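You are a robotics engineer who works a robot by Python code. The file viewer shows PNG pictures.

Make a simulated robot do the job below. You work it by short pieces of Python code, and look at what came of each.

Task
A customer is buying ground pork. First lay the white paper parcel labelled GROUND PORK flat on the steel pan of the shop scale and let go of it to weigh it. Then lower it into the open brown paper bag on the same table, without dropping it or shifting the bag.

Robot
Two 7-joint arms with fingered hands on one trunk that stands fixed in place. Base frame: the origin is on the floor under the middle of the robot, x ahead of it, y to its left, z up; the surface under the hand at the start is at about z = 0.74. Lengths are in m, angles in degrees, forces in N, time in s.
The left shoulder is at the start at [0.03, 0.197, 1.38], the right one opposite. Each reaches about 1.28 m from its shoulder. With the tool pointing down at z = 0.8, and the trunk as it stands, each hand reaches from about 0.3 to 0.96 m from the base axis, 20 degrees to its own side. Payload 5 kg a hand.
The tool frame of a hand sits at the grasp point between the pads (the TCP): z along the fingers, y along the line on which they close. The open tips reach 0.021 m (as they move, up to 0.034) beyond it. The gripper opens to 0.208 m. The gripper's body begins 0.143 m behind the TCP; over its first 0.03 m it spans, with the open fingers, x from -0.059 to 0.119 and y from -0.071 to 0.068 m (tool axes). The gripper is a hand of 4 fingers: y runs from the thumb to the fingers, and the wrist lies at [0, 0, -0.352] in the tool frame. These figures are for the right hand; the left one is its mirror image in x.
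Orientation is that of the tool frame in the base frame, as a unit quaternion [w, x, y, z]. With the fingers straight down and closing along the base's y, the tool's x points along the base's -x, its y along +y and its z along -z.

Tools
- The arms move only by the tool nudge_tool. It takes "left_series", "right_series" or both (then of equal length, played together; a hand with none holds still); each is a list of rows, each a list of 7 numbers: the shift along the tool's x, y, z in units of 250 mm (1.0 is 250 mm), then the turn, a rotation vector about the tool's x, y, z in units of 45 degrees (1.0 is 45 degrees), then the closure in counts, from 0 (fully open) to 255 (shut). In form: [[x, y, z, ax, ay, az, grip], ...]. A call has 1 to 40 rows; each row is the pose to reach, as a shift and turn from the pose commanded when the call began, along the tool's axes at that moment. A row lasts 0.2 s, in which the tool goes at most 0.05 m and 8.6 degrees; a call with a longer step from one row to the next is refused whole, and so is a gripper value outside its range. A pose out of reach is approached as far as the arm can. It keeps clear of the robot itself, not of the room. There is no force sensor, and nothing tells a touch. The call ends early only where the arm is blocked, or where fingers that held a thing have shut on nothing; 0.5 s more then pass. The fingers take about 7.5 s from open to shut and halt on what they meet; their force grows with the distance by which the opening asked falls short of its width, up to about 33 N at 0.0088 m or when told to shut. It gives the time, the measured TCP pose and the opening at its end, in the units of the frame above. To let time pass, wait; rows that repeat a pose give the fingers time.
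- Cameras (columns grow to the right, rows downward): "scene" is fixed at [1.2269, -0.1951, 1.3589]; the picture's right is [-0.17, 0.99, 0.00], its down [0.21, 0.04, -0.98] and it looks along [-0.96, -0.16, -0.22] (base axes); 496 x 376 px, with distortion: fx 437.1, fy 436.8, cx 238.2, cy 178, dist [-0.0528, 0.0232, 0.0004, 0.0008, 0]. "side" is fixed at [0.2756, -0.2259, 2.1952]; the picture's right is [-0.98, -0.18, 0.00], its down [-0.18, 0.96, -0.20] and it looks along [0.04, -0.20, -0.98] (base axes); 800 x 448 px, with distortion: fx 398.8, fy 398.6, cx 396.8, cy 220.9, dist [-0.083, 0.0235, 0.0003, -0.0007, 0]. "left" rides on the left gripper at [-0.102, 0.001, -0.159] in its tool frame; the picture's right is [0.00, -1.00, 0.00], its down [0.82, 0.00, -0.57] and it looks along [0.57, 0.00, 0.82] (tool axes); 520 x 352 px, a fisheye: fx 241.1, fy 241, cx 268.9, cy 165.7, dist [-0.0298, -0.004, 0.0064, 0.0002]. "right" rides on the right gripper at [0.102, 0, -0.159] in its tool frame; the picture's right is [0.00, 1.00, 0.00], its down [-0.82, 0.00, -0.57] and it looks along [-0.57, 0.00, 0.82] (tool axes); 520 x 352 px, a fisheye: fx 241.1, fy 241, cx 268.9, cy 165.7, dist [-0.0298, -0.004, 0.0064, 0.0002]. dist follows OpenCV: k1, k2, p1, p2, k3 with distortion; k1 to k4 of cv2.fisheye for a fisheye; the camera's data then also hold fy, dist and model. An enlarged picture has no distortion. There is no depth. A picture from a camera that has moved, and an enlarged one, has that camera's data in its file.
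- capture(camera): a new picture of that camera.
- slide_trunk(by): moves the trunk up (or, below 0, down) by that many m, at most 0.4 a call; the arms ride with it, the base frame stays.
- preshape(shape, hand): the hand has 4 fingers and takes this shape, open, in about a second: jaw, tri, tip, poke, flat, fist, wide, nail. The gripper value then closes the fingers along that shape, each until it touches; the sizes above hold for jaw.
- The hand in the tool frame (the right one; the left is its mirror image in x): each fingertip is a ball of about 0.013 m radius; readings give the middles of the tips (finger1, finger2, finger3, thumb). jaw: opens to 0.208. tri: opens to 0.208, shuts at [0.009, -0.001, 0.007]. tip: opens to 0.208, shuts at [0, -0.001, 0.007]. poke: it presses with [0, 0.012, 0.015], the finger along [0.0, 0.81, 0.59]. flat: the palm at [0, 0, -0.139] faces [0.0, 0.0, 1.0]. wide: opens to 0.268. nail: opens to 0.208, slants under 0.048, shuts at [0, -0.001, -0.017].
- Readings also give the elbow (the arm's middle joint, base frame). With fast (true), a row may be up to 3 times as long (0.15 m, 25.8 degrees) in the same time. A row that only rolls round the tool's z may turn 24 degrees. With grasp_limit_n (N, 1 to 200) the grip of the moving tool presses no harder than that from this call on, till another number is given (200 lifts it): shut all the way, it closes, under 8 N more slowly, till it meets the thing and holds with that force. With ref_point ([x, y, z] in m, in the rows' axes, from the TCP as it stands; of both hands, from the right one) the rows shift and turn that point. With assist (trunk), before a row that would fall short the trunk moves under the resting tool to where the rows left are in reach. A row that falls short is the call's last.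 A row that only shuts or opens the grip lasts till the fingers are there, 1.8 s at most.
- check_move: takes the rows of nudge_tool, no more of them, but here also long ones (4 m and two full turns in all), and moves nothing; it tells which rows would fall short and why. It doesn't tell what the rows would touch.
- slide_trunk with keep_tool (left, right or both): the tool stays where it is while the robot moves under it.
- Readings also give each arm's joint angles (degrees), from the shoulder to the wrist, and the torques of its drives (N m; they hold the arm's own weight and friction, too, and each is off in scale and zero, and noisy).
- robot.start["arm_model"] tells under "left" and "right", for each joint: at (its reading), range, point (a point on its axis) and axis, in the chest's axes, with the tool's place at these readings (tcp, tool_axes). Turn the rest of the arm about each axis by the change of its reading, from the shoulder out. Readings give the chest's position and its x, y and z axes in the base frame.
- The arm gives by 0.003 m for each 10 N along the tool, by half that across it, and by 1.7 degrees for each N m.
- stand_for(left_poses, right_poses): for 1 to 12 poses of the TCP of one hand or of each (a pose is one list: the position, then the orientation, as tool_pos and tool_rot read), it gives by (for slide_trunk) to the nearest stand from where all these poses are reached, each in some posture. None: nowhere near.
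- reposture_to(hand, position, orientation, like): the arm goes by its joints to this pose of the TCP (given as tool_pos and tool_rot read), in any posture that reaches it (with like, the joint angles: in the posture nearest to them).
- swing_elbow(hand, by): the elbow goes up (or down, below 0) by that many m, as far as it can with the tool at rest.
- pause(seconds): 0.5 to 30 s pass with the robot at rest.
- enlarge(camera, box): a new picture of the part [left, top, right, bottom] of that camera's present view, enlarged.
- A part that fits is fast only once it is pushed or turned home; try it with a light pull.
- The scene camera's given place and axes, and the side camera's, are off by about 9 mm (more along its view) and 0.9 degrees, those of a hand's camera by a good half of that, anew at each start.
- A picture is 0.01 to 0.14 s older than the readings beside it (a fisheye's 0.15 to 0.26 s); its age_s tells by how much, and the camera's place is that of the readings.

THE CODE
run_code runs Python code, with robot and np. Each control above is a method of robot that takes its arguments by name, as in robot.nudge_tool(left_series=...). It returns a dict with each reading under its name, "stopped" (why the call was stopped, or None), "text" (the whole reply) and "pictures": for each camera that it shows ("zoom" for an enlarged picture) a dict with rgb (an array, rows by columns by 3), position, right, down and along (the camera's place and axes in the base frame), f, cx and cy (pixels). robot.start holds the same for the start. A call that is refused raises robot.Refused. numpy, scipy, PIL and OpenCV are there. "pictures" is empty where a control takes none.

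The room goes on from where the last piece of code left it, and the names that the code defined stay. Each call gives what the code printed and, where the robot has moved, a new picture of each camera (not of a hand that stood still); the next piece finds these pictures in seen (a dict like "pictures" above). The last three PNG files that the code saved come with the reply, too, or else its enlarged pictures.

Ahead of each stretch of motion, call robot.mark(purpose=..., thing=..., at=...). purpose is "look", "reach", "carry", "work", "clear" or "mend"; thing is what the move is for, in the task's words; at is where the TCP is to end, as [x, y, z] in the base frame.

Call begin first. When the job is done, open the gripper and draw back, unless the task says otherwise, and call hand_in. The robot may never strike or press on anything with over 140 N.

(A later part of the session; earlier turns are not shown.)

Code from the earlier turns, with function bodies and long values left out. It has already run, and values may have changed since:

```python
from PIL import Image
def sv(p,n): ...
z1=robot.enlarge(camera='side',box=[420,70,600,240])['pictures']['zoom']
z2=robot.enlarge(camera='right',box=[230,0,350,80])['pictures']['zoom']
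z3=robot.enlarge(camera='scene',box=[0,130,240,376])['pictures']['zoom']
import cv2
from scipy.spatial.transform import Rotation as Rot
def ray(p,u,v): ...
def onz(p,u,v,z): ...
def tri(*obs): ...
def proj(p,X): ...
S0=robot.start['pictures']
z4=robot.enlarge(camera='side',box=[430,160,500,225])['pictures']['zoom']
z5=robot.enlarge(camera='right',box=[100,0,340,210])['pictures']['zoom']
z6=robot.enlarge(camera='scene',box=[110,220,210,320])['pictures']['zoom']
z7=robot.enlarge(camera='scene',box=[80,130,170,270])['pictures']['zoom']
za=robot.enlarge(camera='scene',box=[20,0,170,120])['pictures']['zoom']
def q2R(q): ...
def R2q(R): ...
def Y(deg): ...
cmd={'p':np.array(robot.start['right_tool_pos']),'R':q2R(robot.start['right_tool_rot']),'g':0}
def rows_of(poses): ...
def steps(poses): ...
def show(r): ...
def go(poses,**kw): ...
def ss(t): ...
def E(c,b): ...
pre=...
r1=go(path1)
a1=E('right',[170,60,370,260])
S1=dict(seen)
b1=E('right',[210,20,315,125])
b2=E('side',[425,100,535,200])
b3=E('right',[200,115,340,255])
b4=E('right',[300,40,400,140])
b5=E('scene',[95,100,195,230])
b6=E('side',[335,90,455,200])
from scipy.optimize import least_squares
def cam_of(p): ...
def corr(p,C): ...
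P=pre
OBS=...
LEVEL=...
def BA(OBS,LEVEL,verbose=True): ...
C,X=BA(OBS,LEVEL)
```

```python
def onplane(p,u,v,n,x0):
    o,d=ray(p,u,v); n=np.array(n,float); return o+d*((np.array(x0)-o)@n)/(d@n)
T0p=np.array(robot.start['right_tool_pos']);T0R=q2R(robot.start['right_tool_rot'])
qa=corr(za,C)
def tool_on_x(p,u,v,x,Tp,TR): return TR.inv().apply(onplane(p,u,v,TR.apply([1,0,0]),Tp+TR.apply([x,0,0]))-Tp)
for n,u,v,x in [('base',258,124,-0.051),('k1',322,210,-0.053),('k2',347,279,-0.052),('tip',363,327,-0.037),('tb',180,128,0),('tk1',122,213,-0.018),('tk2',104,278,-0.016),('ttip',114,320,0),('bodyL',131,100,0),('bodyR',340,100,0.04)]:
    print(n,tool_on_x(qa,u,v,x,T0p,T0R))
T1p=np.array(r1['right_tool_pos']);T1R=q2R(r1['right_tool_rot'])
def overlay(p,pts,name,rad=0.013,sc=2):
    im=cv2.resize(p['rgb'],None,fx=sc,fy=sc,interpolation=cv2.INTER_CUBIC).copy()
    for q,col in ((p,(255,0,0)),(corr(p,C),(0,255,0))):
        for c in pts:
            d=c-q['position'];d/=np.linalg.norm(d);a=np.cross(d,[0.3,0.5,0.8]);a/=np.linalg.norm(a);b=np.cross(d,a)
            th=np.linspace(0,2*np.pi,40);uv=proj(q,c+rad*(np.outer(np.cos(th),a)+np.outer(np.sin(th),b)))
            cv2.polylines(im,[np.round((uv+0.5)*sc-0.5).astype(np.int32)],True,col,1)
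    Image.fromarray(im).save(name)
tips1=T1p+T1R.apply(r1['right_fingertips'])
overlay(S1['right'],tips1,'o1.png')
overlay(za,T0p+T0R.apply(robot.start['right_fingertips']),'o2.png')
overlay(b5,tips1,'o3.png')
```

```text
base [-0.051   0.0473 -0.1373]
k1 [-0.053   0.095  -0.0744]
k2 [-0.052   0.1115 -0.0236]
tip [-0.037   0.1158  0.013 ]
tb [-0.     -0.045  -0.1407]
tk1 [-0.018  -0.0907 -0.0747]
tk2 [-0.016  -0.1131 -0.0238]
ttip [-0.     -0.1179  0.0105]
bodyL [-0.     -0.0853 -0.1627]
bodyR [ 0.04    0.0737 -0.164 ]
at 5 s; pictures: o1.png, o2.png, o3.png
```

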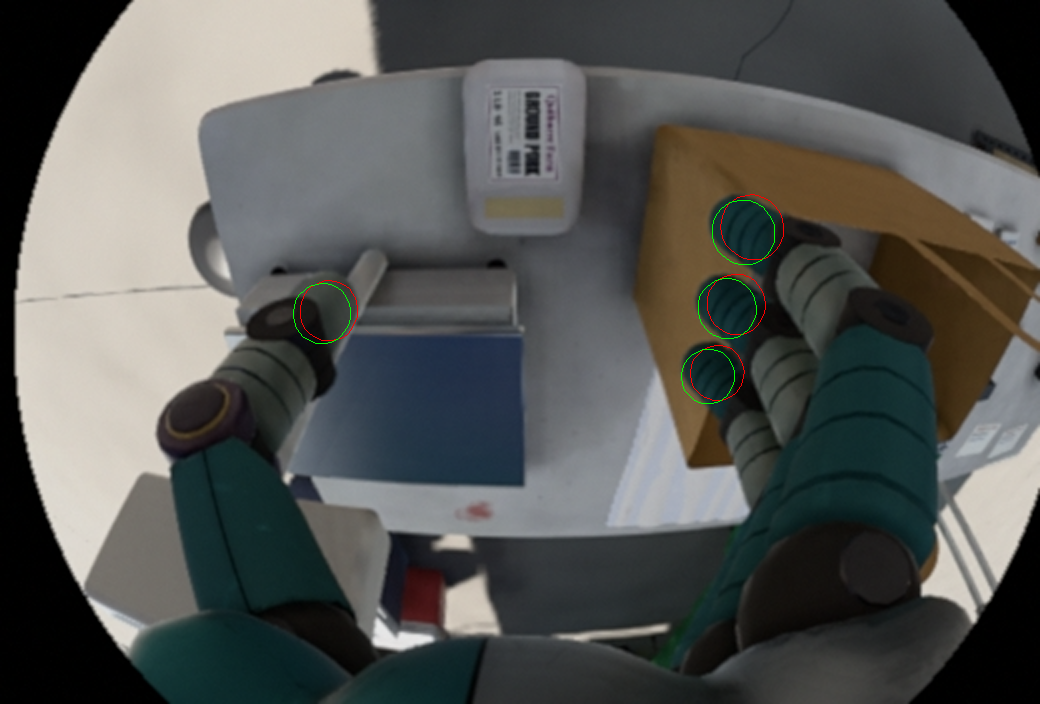

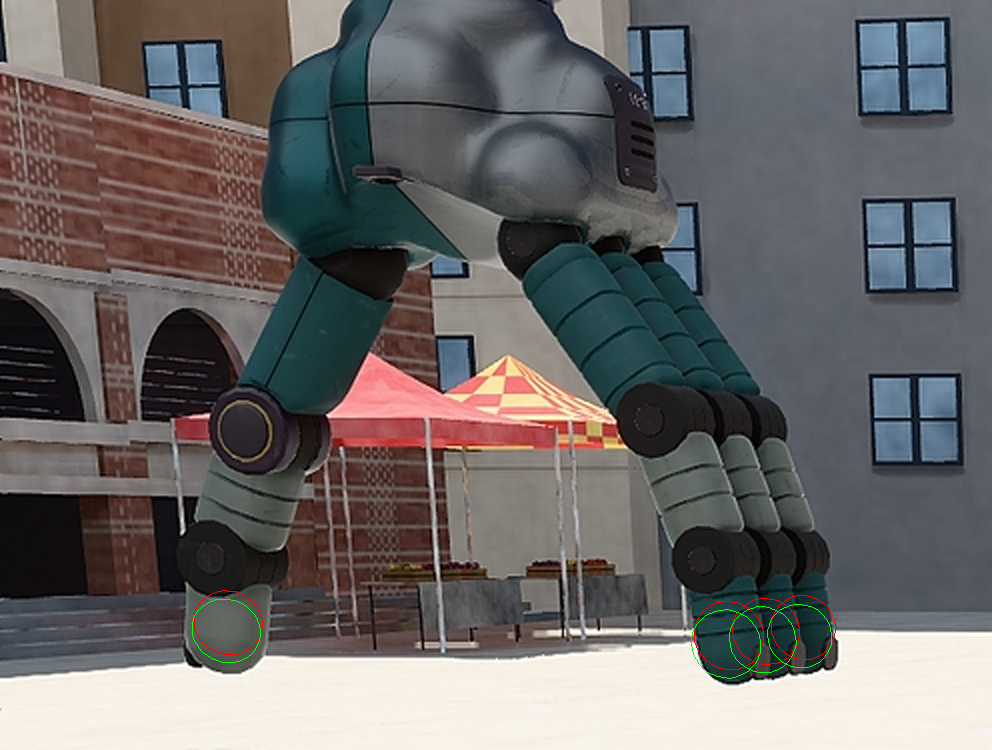

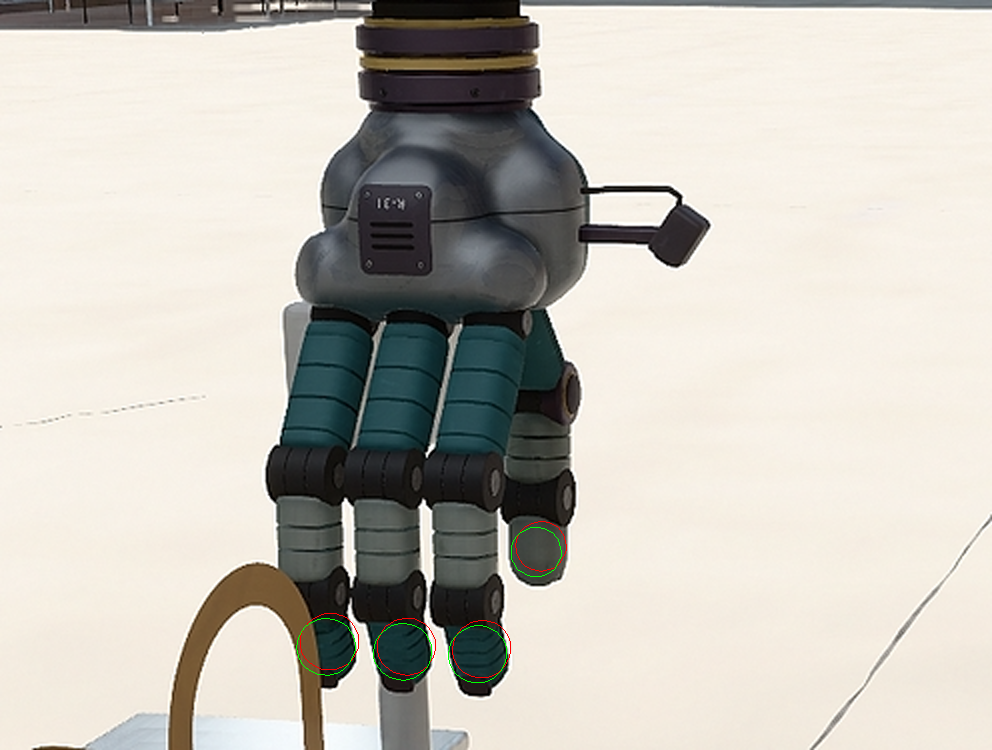

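```python
qr=corr(S1['right'],C);q5=corr(b5,C);q2=corr(b2,C)
for n,obs in [('base',[(qr,438,283),(q5,263,161)]),('k1',[(qr,441,154),(q5,247,240)]),('k2',[(qr,406,115),(q5,247,301)]),('tk1',[(qr,99,205),(q5,286,196),(q2,543,328)]),('tk2',[(qr,141,159),(q5,284,249),(q2,512,352)])]:
    Xp,e=tri(*obs); print(n,T1R.inv().apply(Xp-T1p),e)
for n,u,v,x in [('base',438,283,0.053),('k1',441,154,0.053),('k2',406,115,0.052),('tk1',99,205,0.019),('tk2',141,159,0.016)]:
    print(n,tool_on_x(qr,u,v,x,T1p,T1R))
q0=corr(S0['right'],C)
for n,u,v,x in [('base',438,283,0.053),('k1',443,155,0.053),('k2',423,119,0.052),('tk1',109,201,0.019),('tk2',120,158,0.016)]:
    print('open',n,tool_on_x(q0,u,v,x,T0p,T0R))
```

```text
base [ 0.0522  0.047  -0.1385] [0.0004804579980120782, 0.0004804579980116739]
k1 [ 0.0516  0.0915 -0.0741] [0.0008784674212610386, 0.0008784674212611121]
k2 [ 0.051   0.099  -0.0202] [0.00021889465633872758, 0.0002188946563387287]
tk1 [ 0.0199 -0.0955 -0.0774] [0.0009039230440761375, 0.0009010489578487674, 0.0007744998781988786]
tk2 [ 0.0178 -0.09   -0.0225] [0.0016933923607977944, 0.0005893480669443369, 0.0011314520322272179]
base [ 0.053   0.0464 -0.1382]
k1 [ 0.053   0.0901 -0.0747]
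k2 [ 0.052   0.0969 -0.0233]
tk1 [ 0.019  -0.0957 -0.0761]
tk2 [ 0.016  -0.0896 -0.0226]
open base [ 0.053   0.0464 -0.1391]
open k1 [ 0.053   0.0905 -0.0765]
open k2 [ 0.052   0.109  -0.0285]
open tk1 [ 0.019  -0.0904 -0.073 ]
open tk2 [ 0.016  -0.1116 -0.0218]
at 5 s; pictures: none, as the robot has not moved
```

```python
from scipy.spatial.transform import Slerp
def line(p1,R1,g1,N,gt=(0,1)):
    p0=cmd['p'];sl=Slerp([0,1],Rot.concatenate([cmd['R'],R1]));g0=cmd['g']
    return [(p0+(np.array(p1)-p0)*ss(i/N),sl(float(ss(i/N))),g0+(g1-g0)*ss((i/N-gt[0])/(gt[1]-gt[0]))) for i in range(1,N+1)]
cmd['p']=T1p.copy()
N=14;pa=cmd['p'].copy();pg=np.array([0.1005,-0.659,0.769]);path=[]
for i in range(1,N+1):
    t=i/N
    path.append((pa+(pg-pa)*np.array([ss(t/0.3),ss(t/0.3),ss(t)]),Y(-90),75+13*ss(t/0.3)))
print(steps(path))
robot.mark(purpose='reach',thing='white paper parcel labelled GROUND PORK',at=list(map(float,pg)))
r2=go(path)
c1=E('scene',[105,220,205,320]); sv(c1,'c1.png')
c2=E('right',[130,40,410,280]); sv(c2,'c2.png')
```

```text
(np.float64(0.028008163265306196), np.float64(0.0))
stopped None
clock 8.6
right_tool_pos [0.0996, -0.6603, 0.768]
right_tool_rot [0.0, 0.707, 0.707, 0.0]
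right_opening 0.135
right_fingertips [[0.0376, 0.0807, 0.009], [0.0007, 0.0807, 0.0099], [-0.0372, 0.081, 0.0094], [-0.0002, -0.0832, 0.0058]]
right_joint angles [80.8, 42.1, -2.3, 120.8, 19.4, -3.0, -101.9]
right_joint torques [0.11, -42.3, 1.9, -4.4, 0.32, -0.1, 0.2]
right_elbow [0.0834, -0.6382, 1.5686]
chest position [0.0033, -0.0028, 1.378]
at 9 s; pictures: scene, right, side, c1.png, c2.png
```

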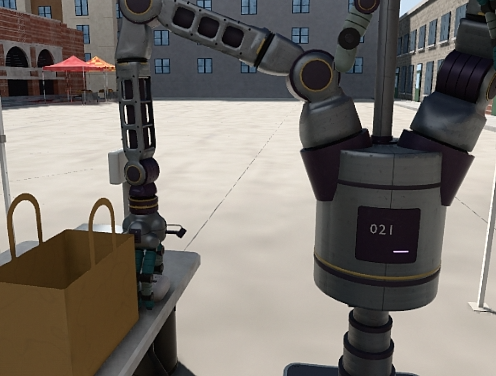

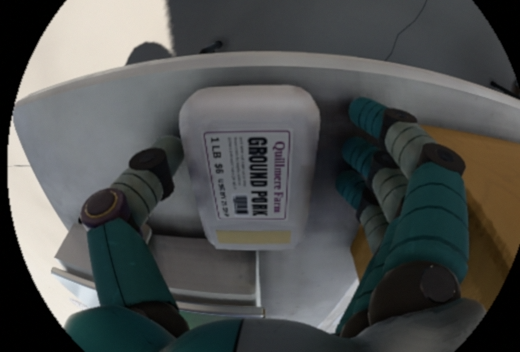

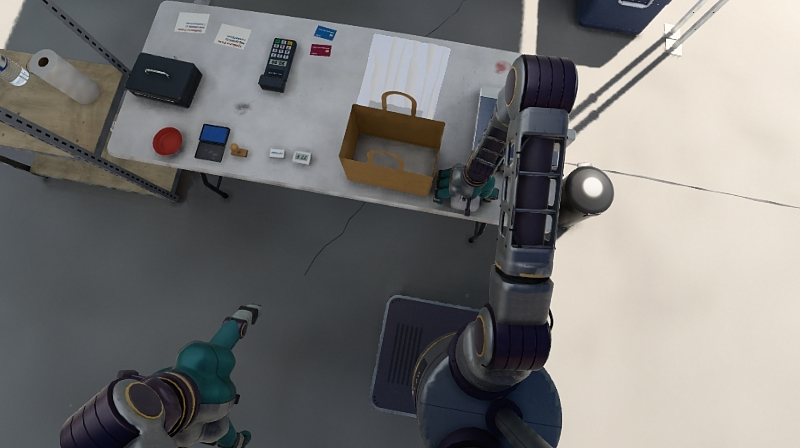

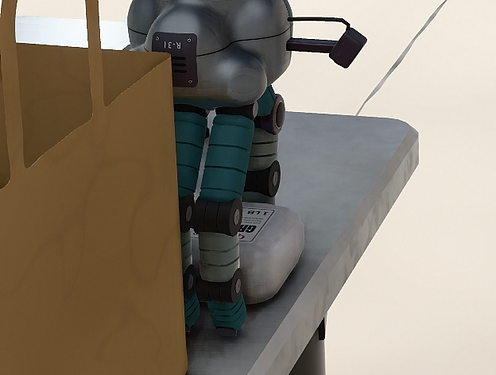

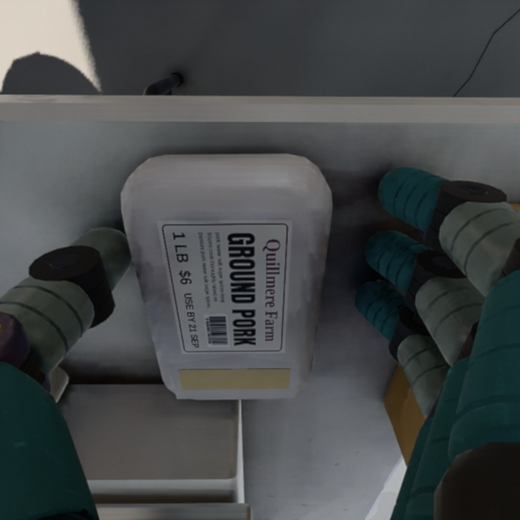

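```python
S2=dict(seen)
T2p=np.array(r2['right_tool_pos']);T2R=q2R(r2['right_tool_rot'])
c3=E('right',[185,110,315,260]); sv(c3,'c3.png')
print(proj(corr(c2,C),np.array([X[n] for n in ('L-+','L++','L+-','L--')])))
print(proj(corr(c3,C),np.array([X[n] for n in ('L-+','L++','L+-','L--')])))
for z in (0.778,0.784): print([onz(corr(c2,C),*a,z) for a in [(158,221),(293,220),(283,353),(180,353)]])
overlay(c2,T2p+T2R.apply(r2['right_fingertips']),'o1.png')
overlay(c1,T2p+T2R.apply(r2['right_fingertips']),'o2.png')
```

```text
[[177.9616 154.7389]
 [329.0796 155.2955]
 [308.5868 315.6658]
 [197.2549 315.5916]]
[[153.2933 -75.2899]
 [489.1943 -74.0529]
 [443.6435 282.4141]
 [196.178  282.2493]]
[array([ 0.0553, -0.6293,  0.778 ]), array([ 0.1201, -0.6285,  0.778 ]), array([ 0.1201, -0.7214,  0.778 ]), array([ 0.0549, -0.7211,  0.778 ])]
[array([ 0.0572, -0.6263,  0.784 ]), array([ 0.1193, -0.6256,  0.784 ]), array([ 0.1193, -0.7147,  0.784 ]), array([ 0.0567, -0.7145,  0.784 ])]
at 9 s; pictures: c3.png, o1.png, o2.png
```

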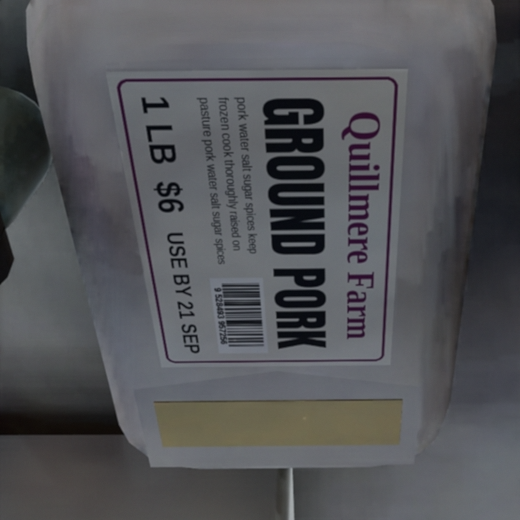

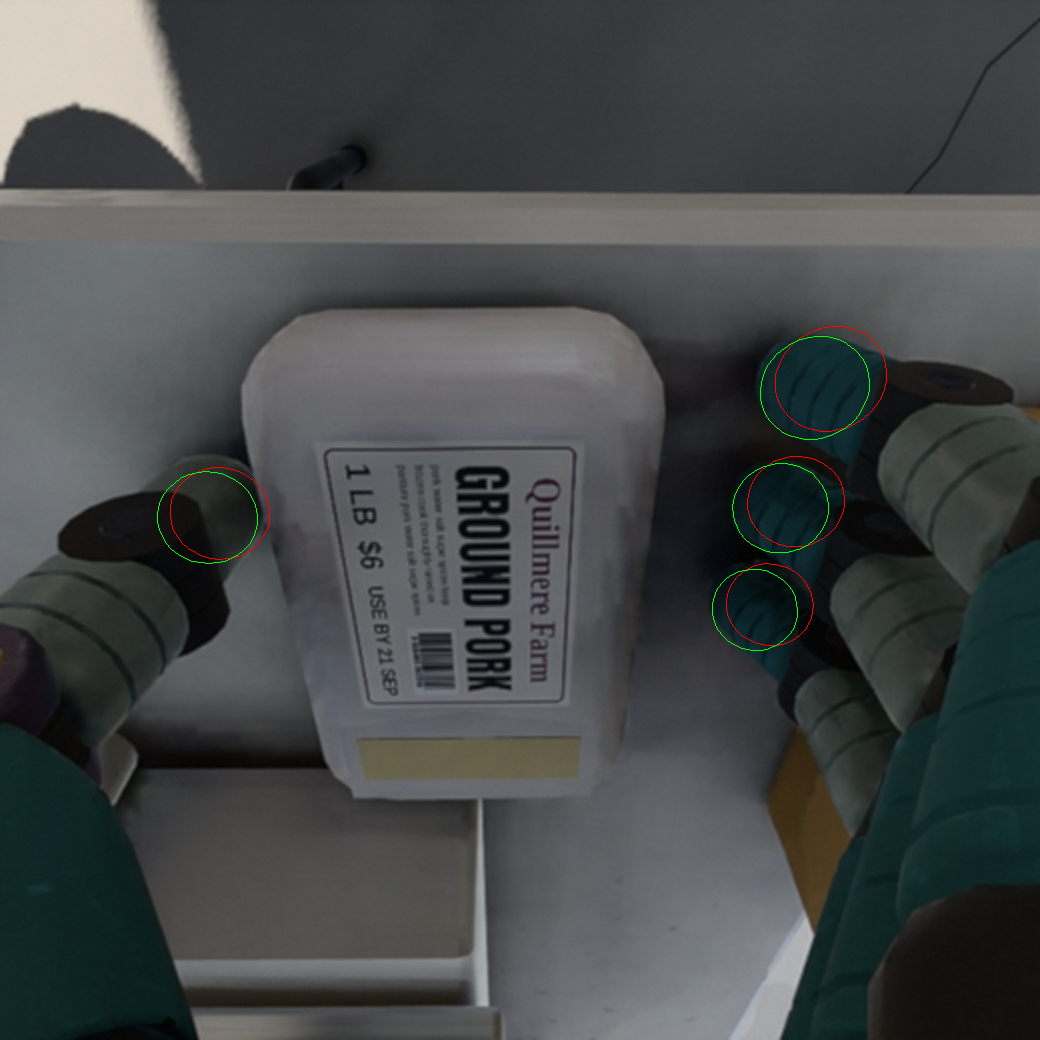

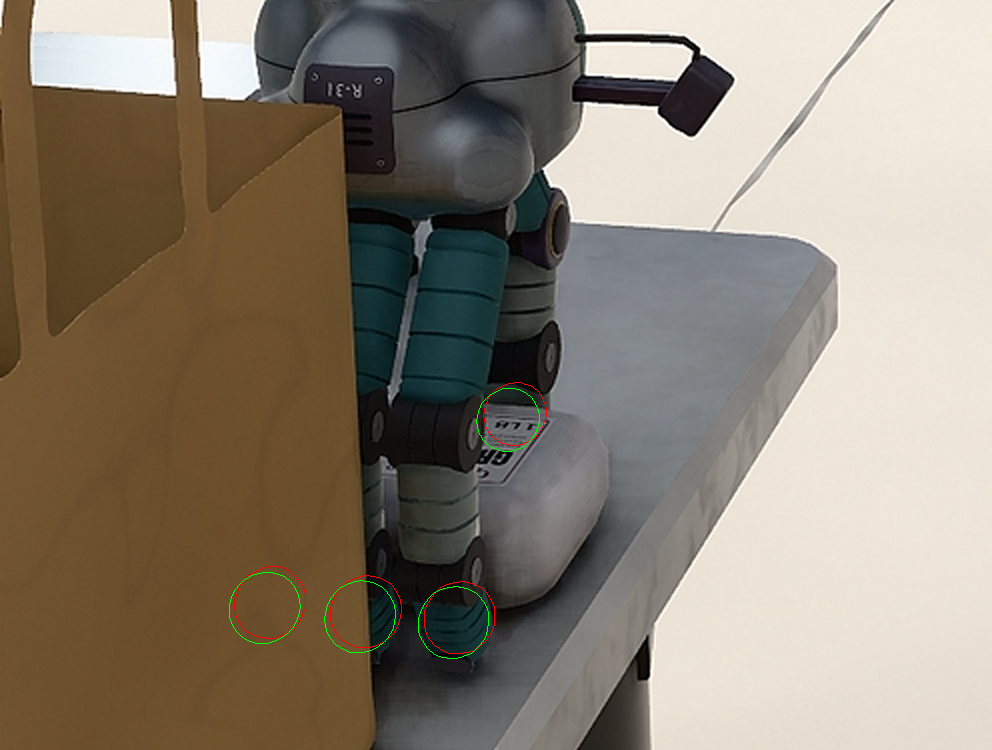

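```python
d1=E('side',[335,90,455,200]); d2=E('scene',[0,185,150,300]); d3=E('scene',[110,220,210,320])
def blend(a,b,n): Image.fromarray(((a['rgb'].astype(int)+b['rgb'])//2).astype(np.uint8)).save(n)
blend(d1,b6,'o1.png');blend(d2,pre['c_bag'],'o2.png');blend(d3,z6,'o3.png')
for n,o in [('top+x-y',[(z7,204,64),(z1,414,135)]),('top+x+y',[(z7,231,63),(z1,410,163)]),('bot+x+y',[(z7,234,146),(z1,385,195),(z5,350,66)])]:
    print(n,tri(*[(corr(p,C),u,v) for p,u,v in o]))
print(onplane(corr(z7,C),204,80,[1,0,0],[0.025,0,0]),onplane(corr(z7,C),207,138,[1,0,0],[0.025,0,0]))
for u,v in [(351,27),(367,39),(347,68),(329,56)]:
    print('camera corner',T2R.inv().apply(onplane(corr(c1,C),u,v,[1,0,0],T2p)-T2p))
print([onz(corr(c3,C),*a,0.784) for a in [(106,70),(408,69),(391,366),(162,368)]])
```

```text
top+x-y (array([ 0.0243, -0.7926,  1.1512]), [0.0006240005969301776, 0.0006240005969304052])
top+x+y (array([ 0.0254, -0.7587,  1.153 ]), [0.00038773561905865183, 0.00038773561905881175])
bot+x+y (array([ 0.0279, -0.7609,  1.0582]), [0.000619595239473704, 0.0007336830994208504, 0.0012694767474268444])
[ 0.025  -0.7929  1.1328] [ 0.025  -0.7937  1.0658]
camera corner [ 0.1158 -0.     -0.1914]
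camera corner [ 0.1282  0.     -0.1825]
camera corner [ 0.1117 -0.     -0.1581]
camera corner [ 0.0976 -0.     -0.167 ]
[array([ 0.0566, -0.6259,  0.784 ]), array([ 0.1191, -0.6254,  0.784 ]), array([ 0.1204, -0.715 ,  0.784 ]), array([ 0.0577, -0.7155,  0.784 ])]
at 9 s; pictures: o1.png, o2.png, o3.png
```

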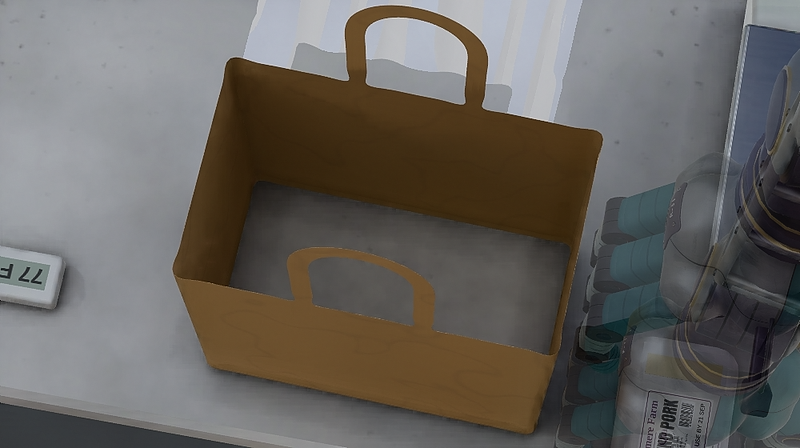

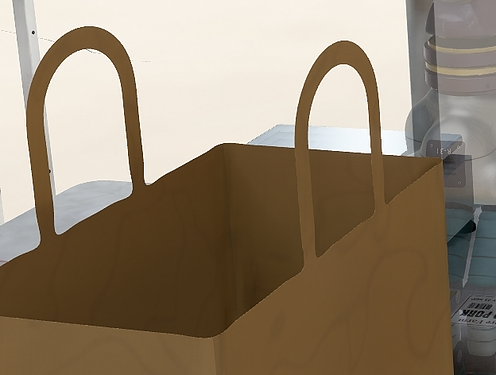

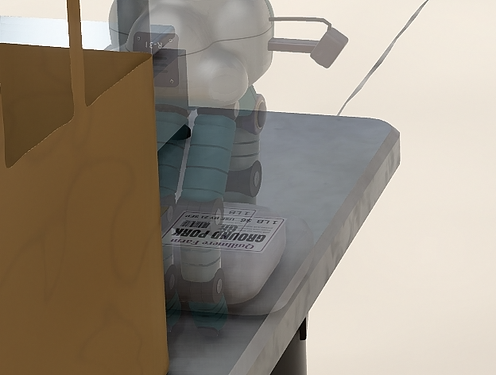

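```python
pg=np.array([0.090,-0.688,0.769])
robot.mark(purpose='reach',thing='white paper parcel labelled GROUND PORK',at=list(map(float,pg)))
path=line(pg,Y(-90),88,4)+[(pg,Y(-90),255)]
r3=go(path,grasp_limit_n=20)
e1=E('right',[130,40,410,280]); sv(e1,'e1.png')
```

```text
stopped None
clock 12.0
right_tool_pos [0.0898, -0.6883, 0.7678]
right_tool_rot [0.0, 0.707, 0.707, 0.0]
right_opening 0.0944
right_fingertips [[0.0367, 0.058, 0.0074], [0.0005, 0.0578, 0.0077], [-0.0371, 0.0595, 0.0081], [-0.0004, -0.0649, 0.0057]]
right_joint angles [81.1, 42.3, -3.5, 117.0, 18.4, 0.7, -101.8]
right_joint torques [1.52, -44.56, -0.04, -5.87, 0.36, -0.15, 0.14]
right_elbow [0.0837, -0.6374, 1.5648]
chest position [0.0034, -0.003, 1.3779]
at 12 s; pictures: scene, right, side, e1.png
```

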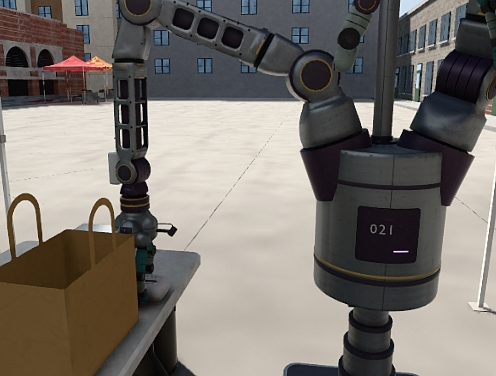

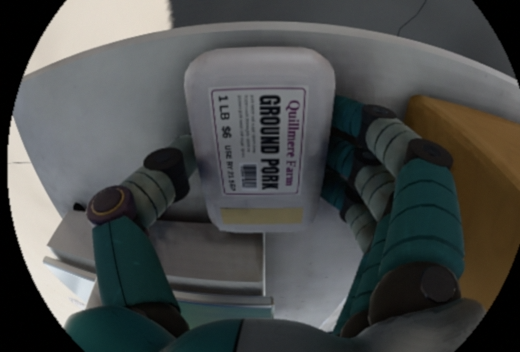

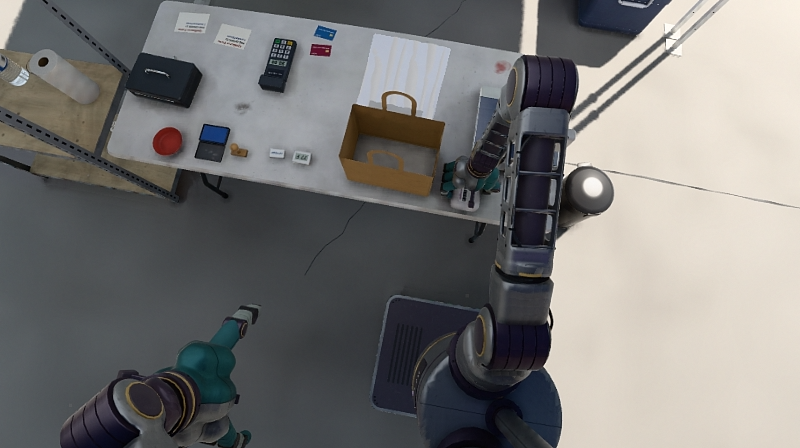

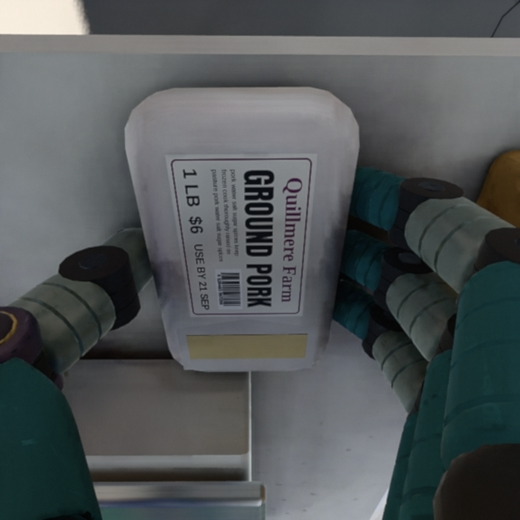

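```python
from scipy.interpolate import CubicSpline, PchipInterpolator
LAB=np.array([[-0.031,0.063,0],[0.031,0.063,0],[0.031,-0.025,0],[-0.031,-0.025,0]])
def parcel_pose(p,uv,guess):
    q=corr(p,C)
    s=least_squares(lambda x:(proj(q,x[:3]+Rot.from_rotvec(x[3:]).apply(LAB))-np.array(uv)).ravel(),np.r_[guess,0,0,0])
    return s.x[:3],np.degrees(s.x[3:]),np.abs(s.fun).max()
print(parcel_pose(c3,[(106,70),(408,69),(391,366),(162,368)],[0.09,-0.69,0.78]))
print(parcel_pose(e1,[(165,155),(317,153),(304,316),(191,317)],[0.09,-0.69,0.78]))
# hand as spheres (tool frame)
H=[]
for x in (-0.037,0,0.037):
    for y,z in ((0.047,-0.138),(0.066,-0.105),(0.086,-0.073),(0.083,-0.047),(0.08,-0.02),(0.06,0.008)): H.append((x,y,z,0.016))
for y,z in ((-0.07,-0.11),(-0.093,-0.076),(-0.075,-0.022),(-0.065,0.006)): H.append((0,y,z,0.019))
for x in (-0.03,0.03):
    for y in (-0.05,0.045): H.append((x,y,-0.168,0.035))
H+= [(0.112,0,-0.175,0.016),(0.08,0,-0.17,0.012)]+[(0,0,z,0.05) for z in (-0.21,-0.25,-0.3,-0.352,-0.4)]
H=np.array(H)
PAR=np.array([(x,y,0.007,0.023) for x in (-0.061,0,0.061) for y in (-0.03,0.03)])
BOX={'disp':([-0.15,-0.796,1.055],[0.03,-0.757,1.154]),'post':([-0.07,-0.792,0.76],[-0.04,-0.76,1.06]),'scale':([-0.216,-1.031,0.737],[0.1,-0.79,0.84]),
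     'bag':([0.22,-0.842,0.737],[0.542,-0.634,0.978]),'h1':([0.315,-0.65,0.97],[0.455,-0.63,1.12]),'h2':([0.31,-0.842,0.97],[0.45,-0.825,1.12])}
def clear(path,S):
    out={}
    for n,(lo,hi) in BOX.items():
        ds=[]
        for p,R,g in path:
            c=p+R.apply(S[:,:3]); ds.append((np.linalg.norm(np.maximum(0,np.maximum(np.array(lo)-c,c-np.array(hi))),axis=1)-S[:,3]).min())
        out[n]=(round(float(min(ds)),3),int(np.argmin(ds)))
    return out
def spline(W,N,ramp=0.2):
    W=np.array(W,float);d=np.r_[0,np.cumsum(np.linalg.norm(np.diff(W,axis=0),axis=1))];f=PchipInterpolator(d/d[-1],W)
    t=np.linspace(0,1,401);v=ss(t/ramp)*ss((1-t)/ramp)+0.05;s=np.r_[0,np.cumsum((v[1:]+v[:-1])/2)];s/=s[-1]
    return f(np.interp(np.arange(1,N+1)/N,t,s))
W=[cmd['p'],(0.091,-0.687,0.85),(0.096,-0.682,0.97),(0.122,-0.684,1.035),(0.165,-0.73,1.052),(0.168,-0.82,1.052),(0.135,-0.905,1.03),(0.075,-0.937,0.955),(0.02,-0.937,0.91),(-0.02,-0.935,0.895)]
pathc=[(p,Y(-90),255) for p in spline(W,32)]
print(steps(pathc),clear(pathc,np.r_[H,PAR]))
for p,_,_ in pathc: print(p)
print(robot.check_move(right_series=rows_of(pathc))['text'])
```

```text
(array([ 0.0888, -0.6881,  0.7857]), array([-0.5198, -0.5228,  0.8313]), np.float64(0.480070464984351))
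(array([ 0.0871, -0.6882,  0.7845]), array([-0.2825, -0.8766,  1.1965]), np.float64(0.43508040354151944))
(np.float64(0.03243201449666976), np.float64(0.0)) {'disp': (0.008, 6), 'post': (0.022, 31), 'scale': (0.018, 0), 'bag': (0.026, 7), 'h1': (0.062, 14), 'h2': (0.041, 16)}
[ 0.09  -0.688  0.771]
[ 0.09   -0.688   0.7762]
[ 0.0901 -0.6879  0.7867]
[ 0.0902 -0.6878  0.8035]
[ 0.0906 -0.6874  0.826 ]
[ 0.0911 -0.6869  0.8528]
[ 0.0917 -0.6859  0.8814]
[ 0.0925 -0.6843  0.9101]
[ 0.0938 -0.6828  0.9385]
[ 0.0957 -0.682   0.9663]
[ 0.1015 -0.6823  0.996 ]
[ 0.1137 -0.6832  1.0243]
[ 0.129  -0.6868  1.0395]
[ 0.1526 -0.7069  1.0487]
[ 0.1652 -0.7324  1.052 ]
[ 0.1667 -0.7591  1.052 ]
[ 0.1677 -0.789   1.052 ]
[ 0.168 -0.818  1.052]
[ 0.164  -0.8468  1.0497]
[ 0.1533 -0.8758  1.043 ]
[ 0.1399 -0.899   1.0338]
[ 0.1266 -0.9133  1.0214]
[ 0.1107 -0.9253  1.0004]
[ 0.0929 -0.9339  0.976 ]
[ 0.0739 -0.937   0.9539]
[ 0.0534 -0.937   0.9341]
[ 0.032  -0.937   0.9172]
[ 0.0127 -0.9369  0.9065]
[-0.0027 -0.9361  0.9002]
[-0.0129 -0.9355  0.8969]
[-0.018  -0.9351  0.8955]
[-0.02  -0.935  0.895]
every row is in reach
right fingertips at the last pose, as now bent (base frame): [[0.037, -0.899, 0.886], [0.037, -0.936, 0.886], [0.038, -0.973, 0.886], [-0.086, -0.936, 0.888]]
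at 12 s; pictures: scene, side
```

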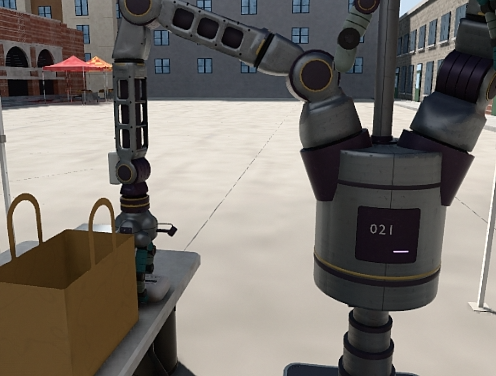

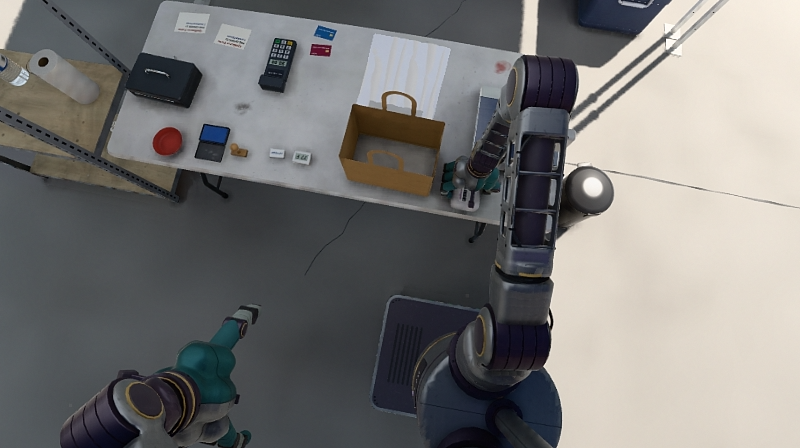

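```python
robot.mark(purpose='carry',thing='GROUND PORK parcel to the steel pan of the shop scale',at=[-0.02,-0.937,0.872])
r4=go(line([0.092,-0.678,0.83],Y(-90),255,5))
e2=E('right',[130,40,410,280]); sv(e2,'e2.png')
e3=E('scene',[105,220,205,320]); sv(e3,'e3.png')
```

```text
stopped None
clock 13.4
right_tool_pos [0.092, -0.6781, 0.8293]
right_tool_rot [0.001, 0.707, 0.707, 0.0]
right_opening 0.0944
right_fingertips [[0.0367, 0.058, 0.0074], [0.0005, 0.0578, 0.0077], [-0.0362, 0.0578, 0.0068], [-0.0004, -0.0649, 0.0057]]
right_joint angles [78.8, 34.4, -5.6, 122.5, 17.5, 3.1, -100.3]
right_joint torques [-0.03, -43.59, 0.11, -6.82, 0.38, 0.01, 0.1]
right_elbow [0.0843, -0.607, 1.6238]
chest position [0.0034, -0.0031, 1.3779]
at 13 s; pictures: scene, right, side, e2.png, e3.png
```

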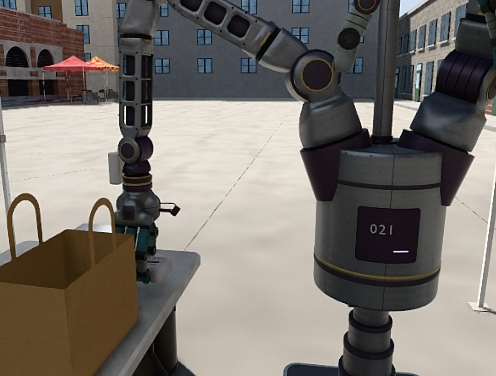

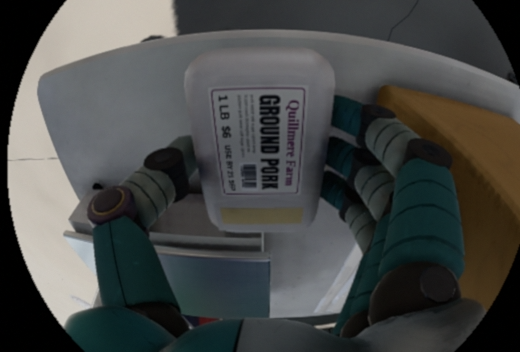

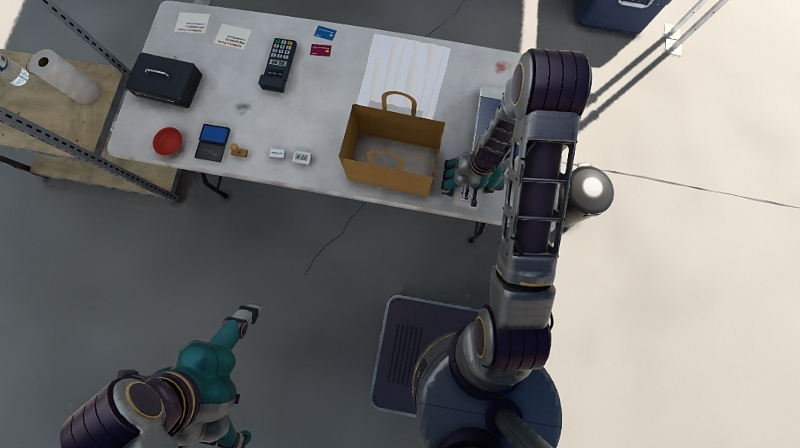

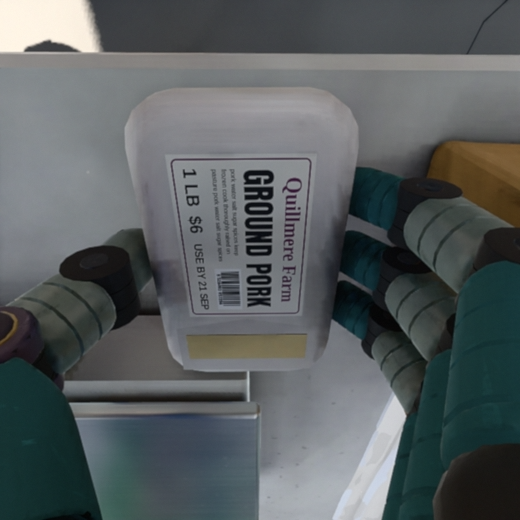

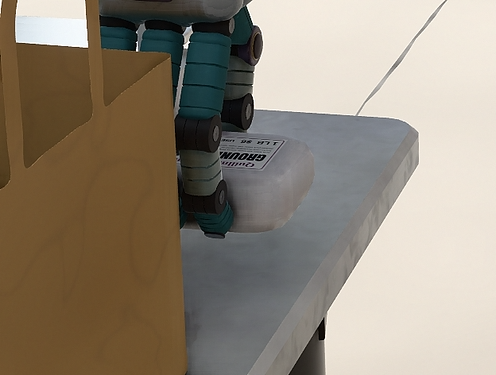

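```python
print(proj(corr(e2,C),X['pan++']), onz(corr(e2,C),258,415,0.8396))
e4=E('right',[215,225,295,325])
W=[cmd['p'],(0.094,-0.668,0.89),(0.097,-0.667,0.97),(0.122,-0.678,1.035),(0.166,-0.73,1.052),(0.170,-0.82,1.052),(0.138,-0.905,1.03),(0.08,-0.938,0.955),(0.03,-0.94,0.908),(-0.015,-0.938,0.892)]
pathc=[(p,Y(-90),255) for p in spline(W,30)]
cl=clear(pathc,np.r_[H,PAR]); print(steps(pathc),cl, clear(pathc[:22],np.r_[H,PAR]))
if min(v[0] for v in cl.values())>0.012:
    r5=go(pathc)
    f1=E('scene',[40,130,170,270]); sv(f1,'f1.png')
    f2=E('right',[110,0,410,290]); sv(f2,'f2.png')
    sv(e4,'e4.png')
```

```text
[[260.6814 414.9477]] [ 0.0963 -0.806   0.8396]
(np.float64(0.03227458958809817), np.float64(0.0)) {'disp': (0.014, 29), 'post': (0.027, 29), 'scale': (0.022, 29), 'bag': (0.024, 4), 'h1': (0.061, 11), 'h2': (0.039, 14)} {'disp': (0.026, 4), 'post': (0.062, 0), 'scale': (0.028, 0), 'bag': (0.024, 4), 'h1': (0.061, 11), 'h2': (0.039, 14)}
stopped None
clock 19.9
right_tool_pos [-0.0162, -0.939, 0.8904]
right_tool_rot [0.0, 0.707, 0.707, 0.0]
right_opening 0.0943
right_fingertips [[0.0367, 0.058, 0.0074], [-0.0003, 0.0583, 0.0096], [-0.0362, 0.0578, 0.0068], [-0.0004, -0.0649, 0.0057]]
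right_joint angles [82.2, 42.3, -18.3, 81.9, 22.2, 38.7, -109.0]
right_joint torques [3.05, -59.41, -5.72, -17.93, 0.57, 0.07, 0.14]
right_elbow [0.0627, -0.6414, 1.5642]
chest position [0.0034, -0.0047, 1.3777]
at 20 s; pictures: scene, right, side, f1.png, f2.png, e4.png
```

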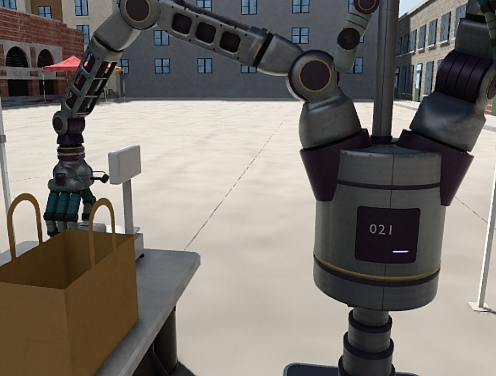

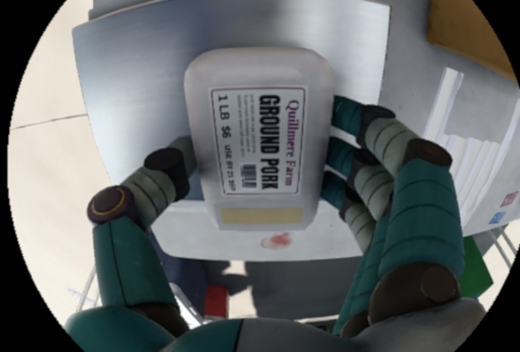

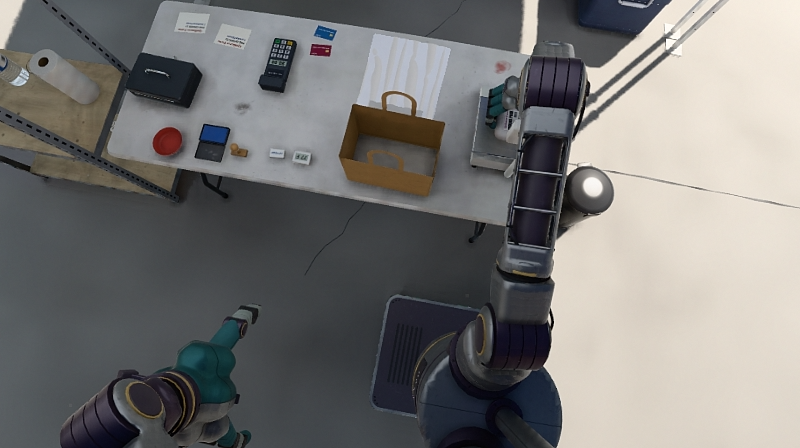

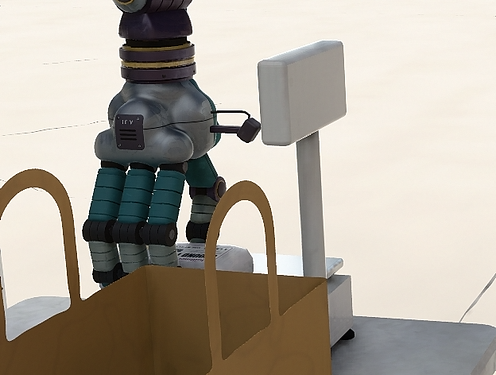

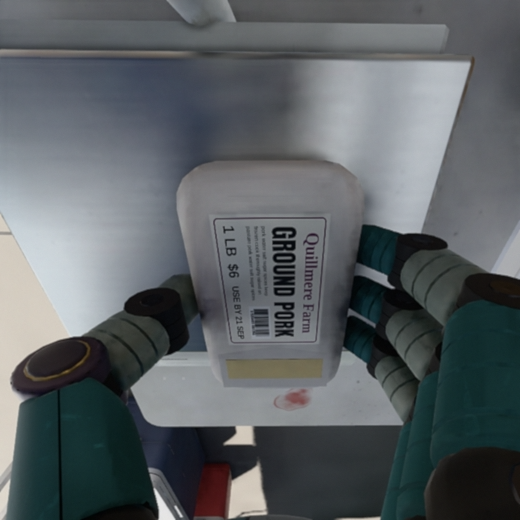

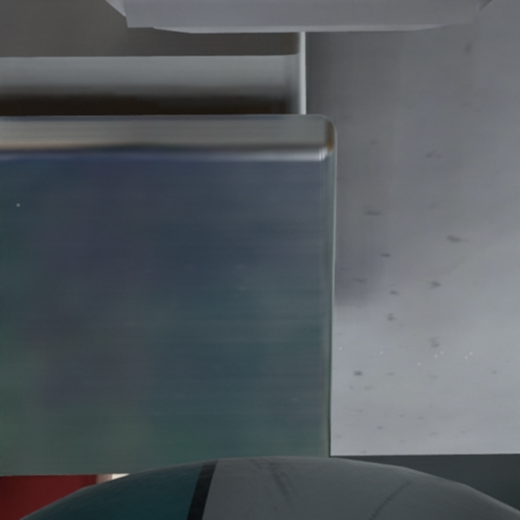

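```python
S5=dict(seen)
OBS['pan++']+=[(f2,472,58),(e4,330,153)]
OBS['pan-+']+=[(S5['right'],73,27)]
OBS['spot4']+=[(e4,372,213)];OBS['spot1']+=[(e4,455,239)];OBS['spot2']+=[(e4,436,284)]
C,X=BA(OBS,LEVEL)
print(parcel_pose(f2,[(209,214),(331,213),(319,344),(229,345)],[-0.02,-0.94,0.9]))
print(parcel_pose(e1,[(165,155),(317,153),(304,316),(191,317)],[0.09,-0.69,0.78]))
print('far edge',onz(corr(f2,C),190,352,X['pan++'][2]))
```

```text
rms 0.43312494044699534 max 1.8822425524694166
[[-0.0041  0.0004 -0.0079]
 [ 0.      0.0022 -0.0043]
 [ 0.003  -0.0013 -0.0011]] [[ 0.1087  0.3643  0.1195]
 [ 0.0028  0.1457  0.4443]
 [ 0.0891  0.5694 -0.1191]]
L-- [ 0.0701 -0.6844  0.7831] [0.001  0.001  0.0038]
L-+ [ 0.0707 -0.5962  0.7836] [0.001  0.0009 0.0038]
L++ [ 0.1328 -0.5963  0.7833] [0.0009 0.0009 0.0038]
L+- [ 0.1322 -0.6844  0.7835] [0.0009 0.0009 0.0039]
T-+ [ 0.0663 -0.6983  0.7835] [0.001  0.001  0.0039]
T++ [ 0.1371 -0.6984  0.7837] [0.001  0.001  0.0039]
T+- [ 0.1366 -0.7187  0.7835] [0.001  0.001  0.0039]
T-- [ 0.0663 -0.718   0.7836] [0.001  0.0011 0.0039]
pan++ [ 0.0974 -0.8069  0.8386] [0.0013 0.0011 0.0037]
pan+- [ 0.097  -1.0307  0.8386] [0.0018 0.002  0.0039]
pan-+ [-0.2157 -0.8048  0.8389] [0.0022 0.002  0.0039]
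pan-- [-0.2167 -1.0311  0.8384] [0.0026 0.0027 0.004 ]
rim-+ [ 0.2279 -0.6363  0.9772] [0.0012 0.0011 0.0035]
rim-- [ 0.2216 -0.83    0.9771] [0.0014 0.0014 0.0035]
rim+- [ 0.5335 -0.8417  0.9777] [0.0019 0.002  0.0035]
rim++ [ 0.5401 -0.6473  0.9776] [0.0018 0.0017 0.0035]
bot-+ [ 0.2282 -0.6368  0.7358] [0.0012 0.0012 0.004 ]
bot-- [ 0.2202 -0.8278  0.7353] [0.0014 0.0019 0.0041]
bot+- [ 0.535  -0.8402  0.7354] [0.0019 0.0024 0.0041]
bot++ [ 0.541  -0.6488  0.7356] [0.0018 0.002  0.0041]
tare [-0.0021 -1.0876  0.7895] [0.0048 0.015  0.0273]
spot1 [ 0.1653 -1.0462  0.7355] [0.0019 0.0024 0.004 ]
spot2 [ 0.159  -1.0925  0.7354] [0.002  0.0026 0.004 ]
spot3 [ 0.1933 -0.9437  0.7355] [0.0017 0.002  0.0041]
spot4 [ 0.1226 -1.0207  0.7355] [0.0018 0.0023 0.004 ]
disp [-0.1473 -0.7592  1.1523] [0.0027 0.0026 0.0042]
(array([-0.0178, -0.9385,  0.9072]), array([-0.6342,  0.1969,  0.4771]), np.float64(0.06726656513575335))
(array([ 0.0887, -0.6882,  0.7844]), array([-0.2864, -0.6267,  0.9466]), np.float64(0.4350919053995881))
far edge [-0.1074 -1.0356  0.8386]
at 20 s; pictures: none, as the robot has not moved
```

```python
pp=cmd['p']+np.array([-0.003,0.004,-0.0205])
r6=go(line(pp,Y(-90),255,5))
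f3=E('right',[110,0,410,290]); sv(f3,'f3.png')
```

```text
stopped None
clock 21.3
right_tool_pos [-0.0174, -0.9348, 0.8734]
right_tool_rot [0.0, 0.707, 0.707, 0.0]
right_opening 0.0943
right_fingertips [[0.0367, 0.058, 0.0074], [0.0001, 0.0581, 0.0075], [-0.0362, 0.0578, 0.0068], [-0.0004, -0.0649, 0.0057]]
right_joint angles [82.7, 43.6, -17.6, 82.0, 22.5, 37.3, -109.4]
right_joint torques [3.04, -53.01, -4.15, -15.16, 0.53, 0.6, 0.08]
right_elbow [0.0628, -0.6444, 1.5592]
chest position [0.0033, -0.0042, 1.3778]
at 21 s; pictures: scene, right, side, f3.png
```

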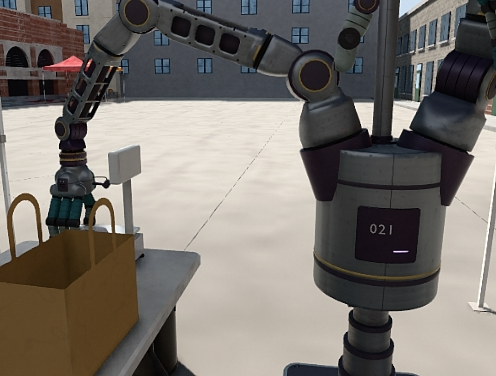

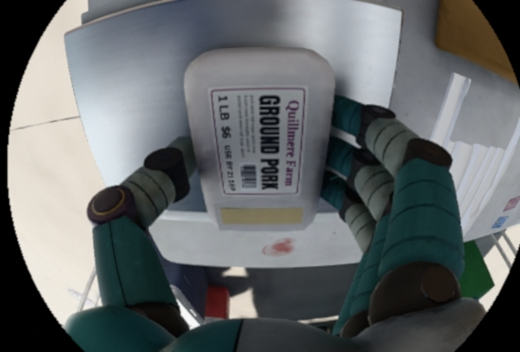

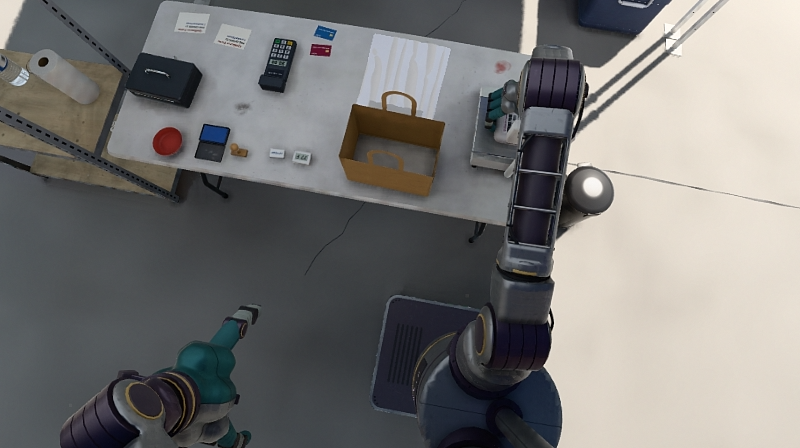

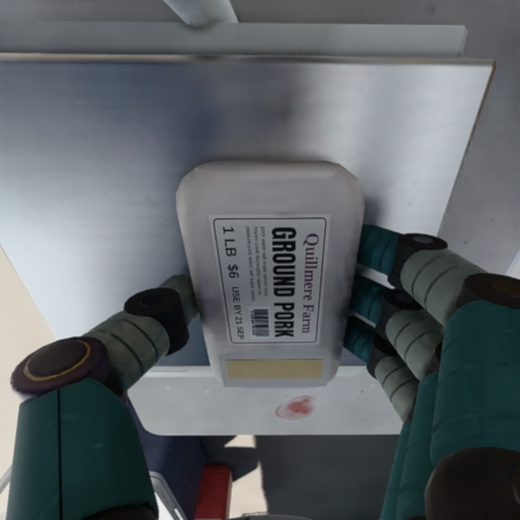

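```python
pu=cmd['p']+np.array([0,-0.025,0.075])
robot.mark(purpose='clear',thing='GROUND PORK parcel on the scale pan, let go to weigh it',at=list(map(float,pu)))
pa=cmd['p'].copy();N=7
path=[(pa,Y(-90),75)]+[(pa+(pu-pa)*np.array([1,ss(i/N/0.7),ss(i/N)]),Y(-90),75) for i in range(1,N+1)]
print(clear(path,H))
r7=go(path)
r7b=robot.pause(seconds=2.5); show(r7b)
g1=E('right',[130,0,400,260]); sv(g1,'g1.png')
g2=E('scene',[40,130,170,270]); sv(g2,'g2.png')
g3=E('right',[200,20,330,170]); sv(g3,'g3.png')
```

```text
{'disp': (0.011, 0), 'post': (0.021, 0), 'scale': (0.007, 0), 'bag': (0.146, 0), 'h1': (0.334, 0), 'h2': (0.233, 0)}
stopped None
clock 24.9
right_tool_pos [-0.0184, -0.9602, 0.9442]
right_tool_rot [0.0, 0.707, 0.707, 0.0]
right_opening 0.1428
right_fingertips [[0.0377, 0.0865, 0.0094], [0.0001, 0.0861, 0.009], [-0.0368, 0.0855, 0.0085], [-0.0004, -0.0875, 0.0062]]
right_joint angles [81.0, 39.6, -20.7, 79.0, 21.5, 44.5, -108.0]
right_joint torques [2.8, -55.81, -5.21, -18.96, 0.46, 0.01, 0.15]
right_elbow [0.0674, -0.6279, 1.5914]
chest position [0.0034, -0.0043, 1.378]
stopped None
clock 27.4
right_tool_pos [-0.0187, -0.9603, 0.9446]
right_tool_rot [0.0, 0.707, 0.707, 0.0]
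right_opening 0.1428
right_fingertips [[0.0377, 0.0865, 0.0094], [0.0001, 0.0861, 0.009], [-0.0368, 0.0855, 0.0085], [-0.0004, -0.0875, 0.0062]]
right_joint angles [81.1, 39.6, -20.7, 78.9, 21.5, 44.6, -108.0]
right_joint torques [2.83, -56.21, -6.07, -17.64, 0.47, -0.09, 0.12]
right_elbow [0.0674, -0.6279, 1.5914]
chest position [0.0034, -0.0042, 1.378]
at 27 s; pictures: scene, right, side, g1.png, g2.png, g3.png
```

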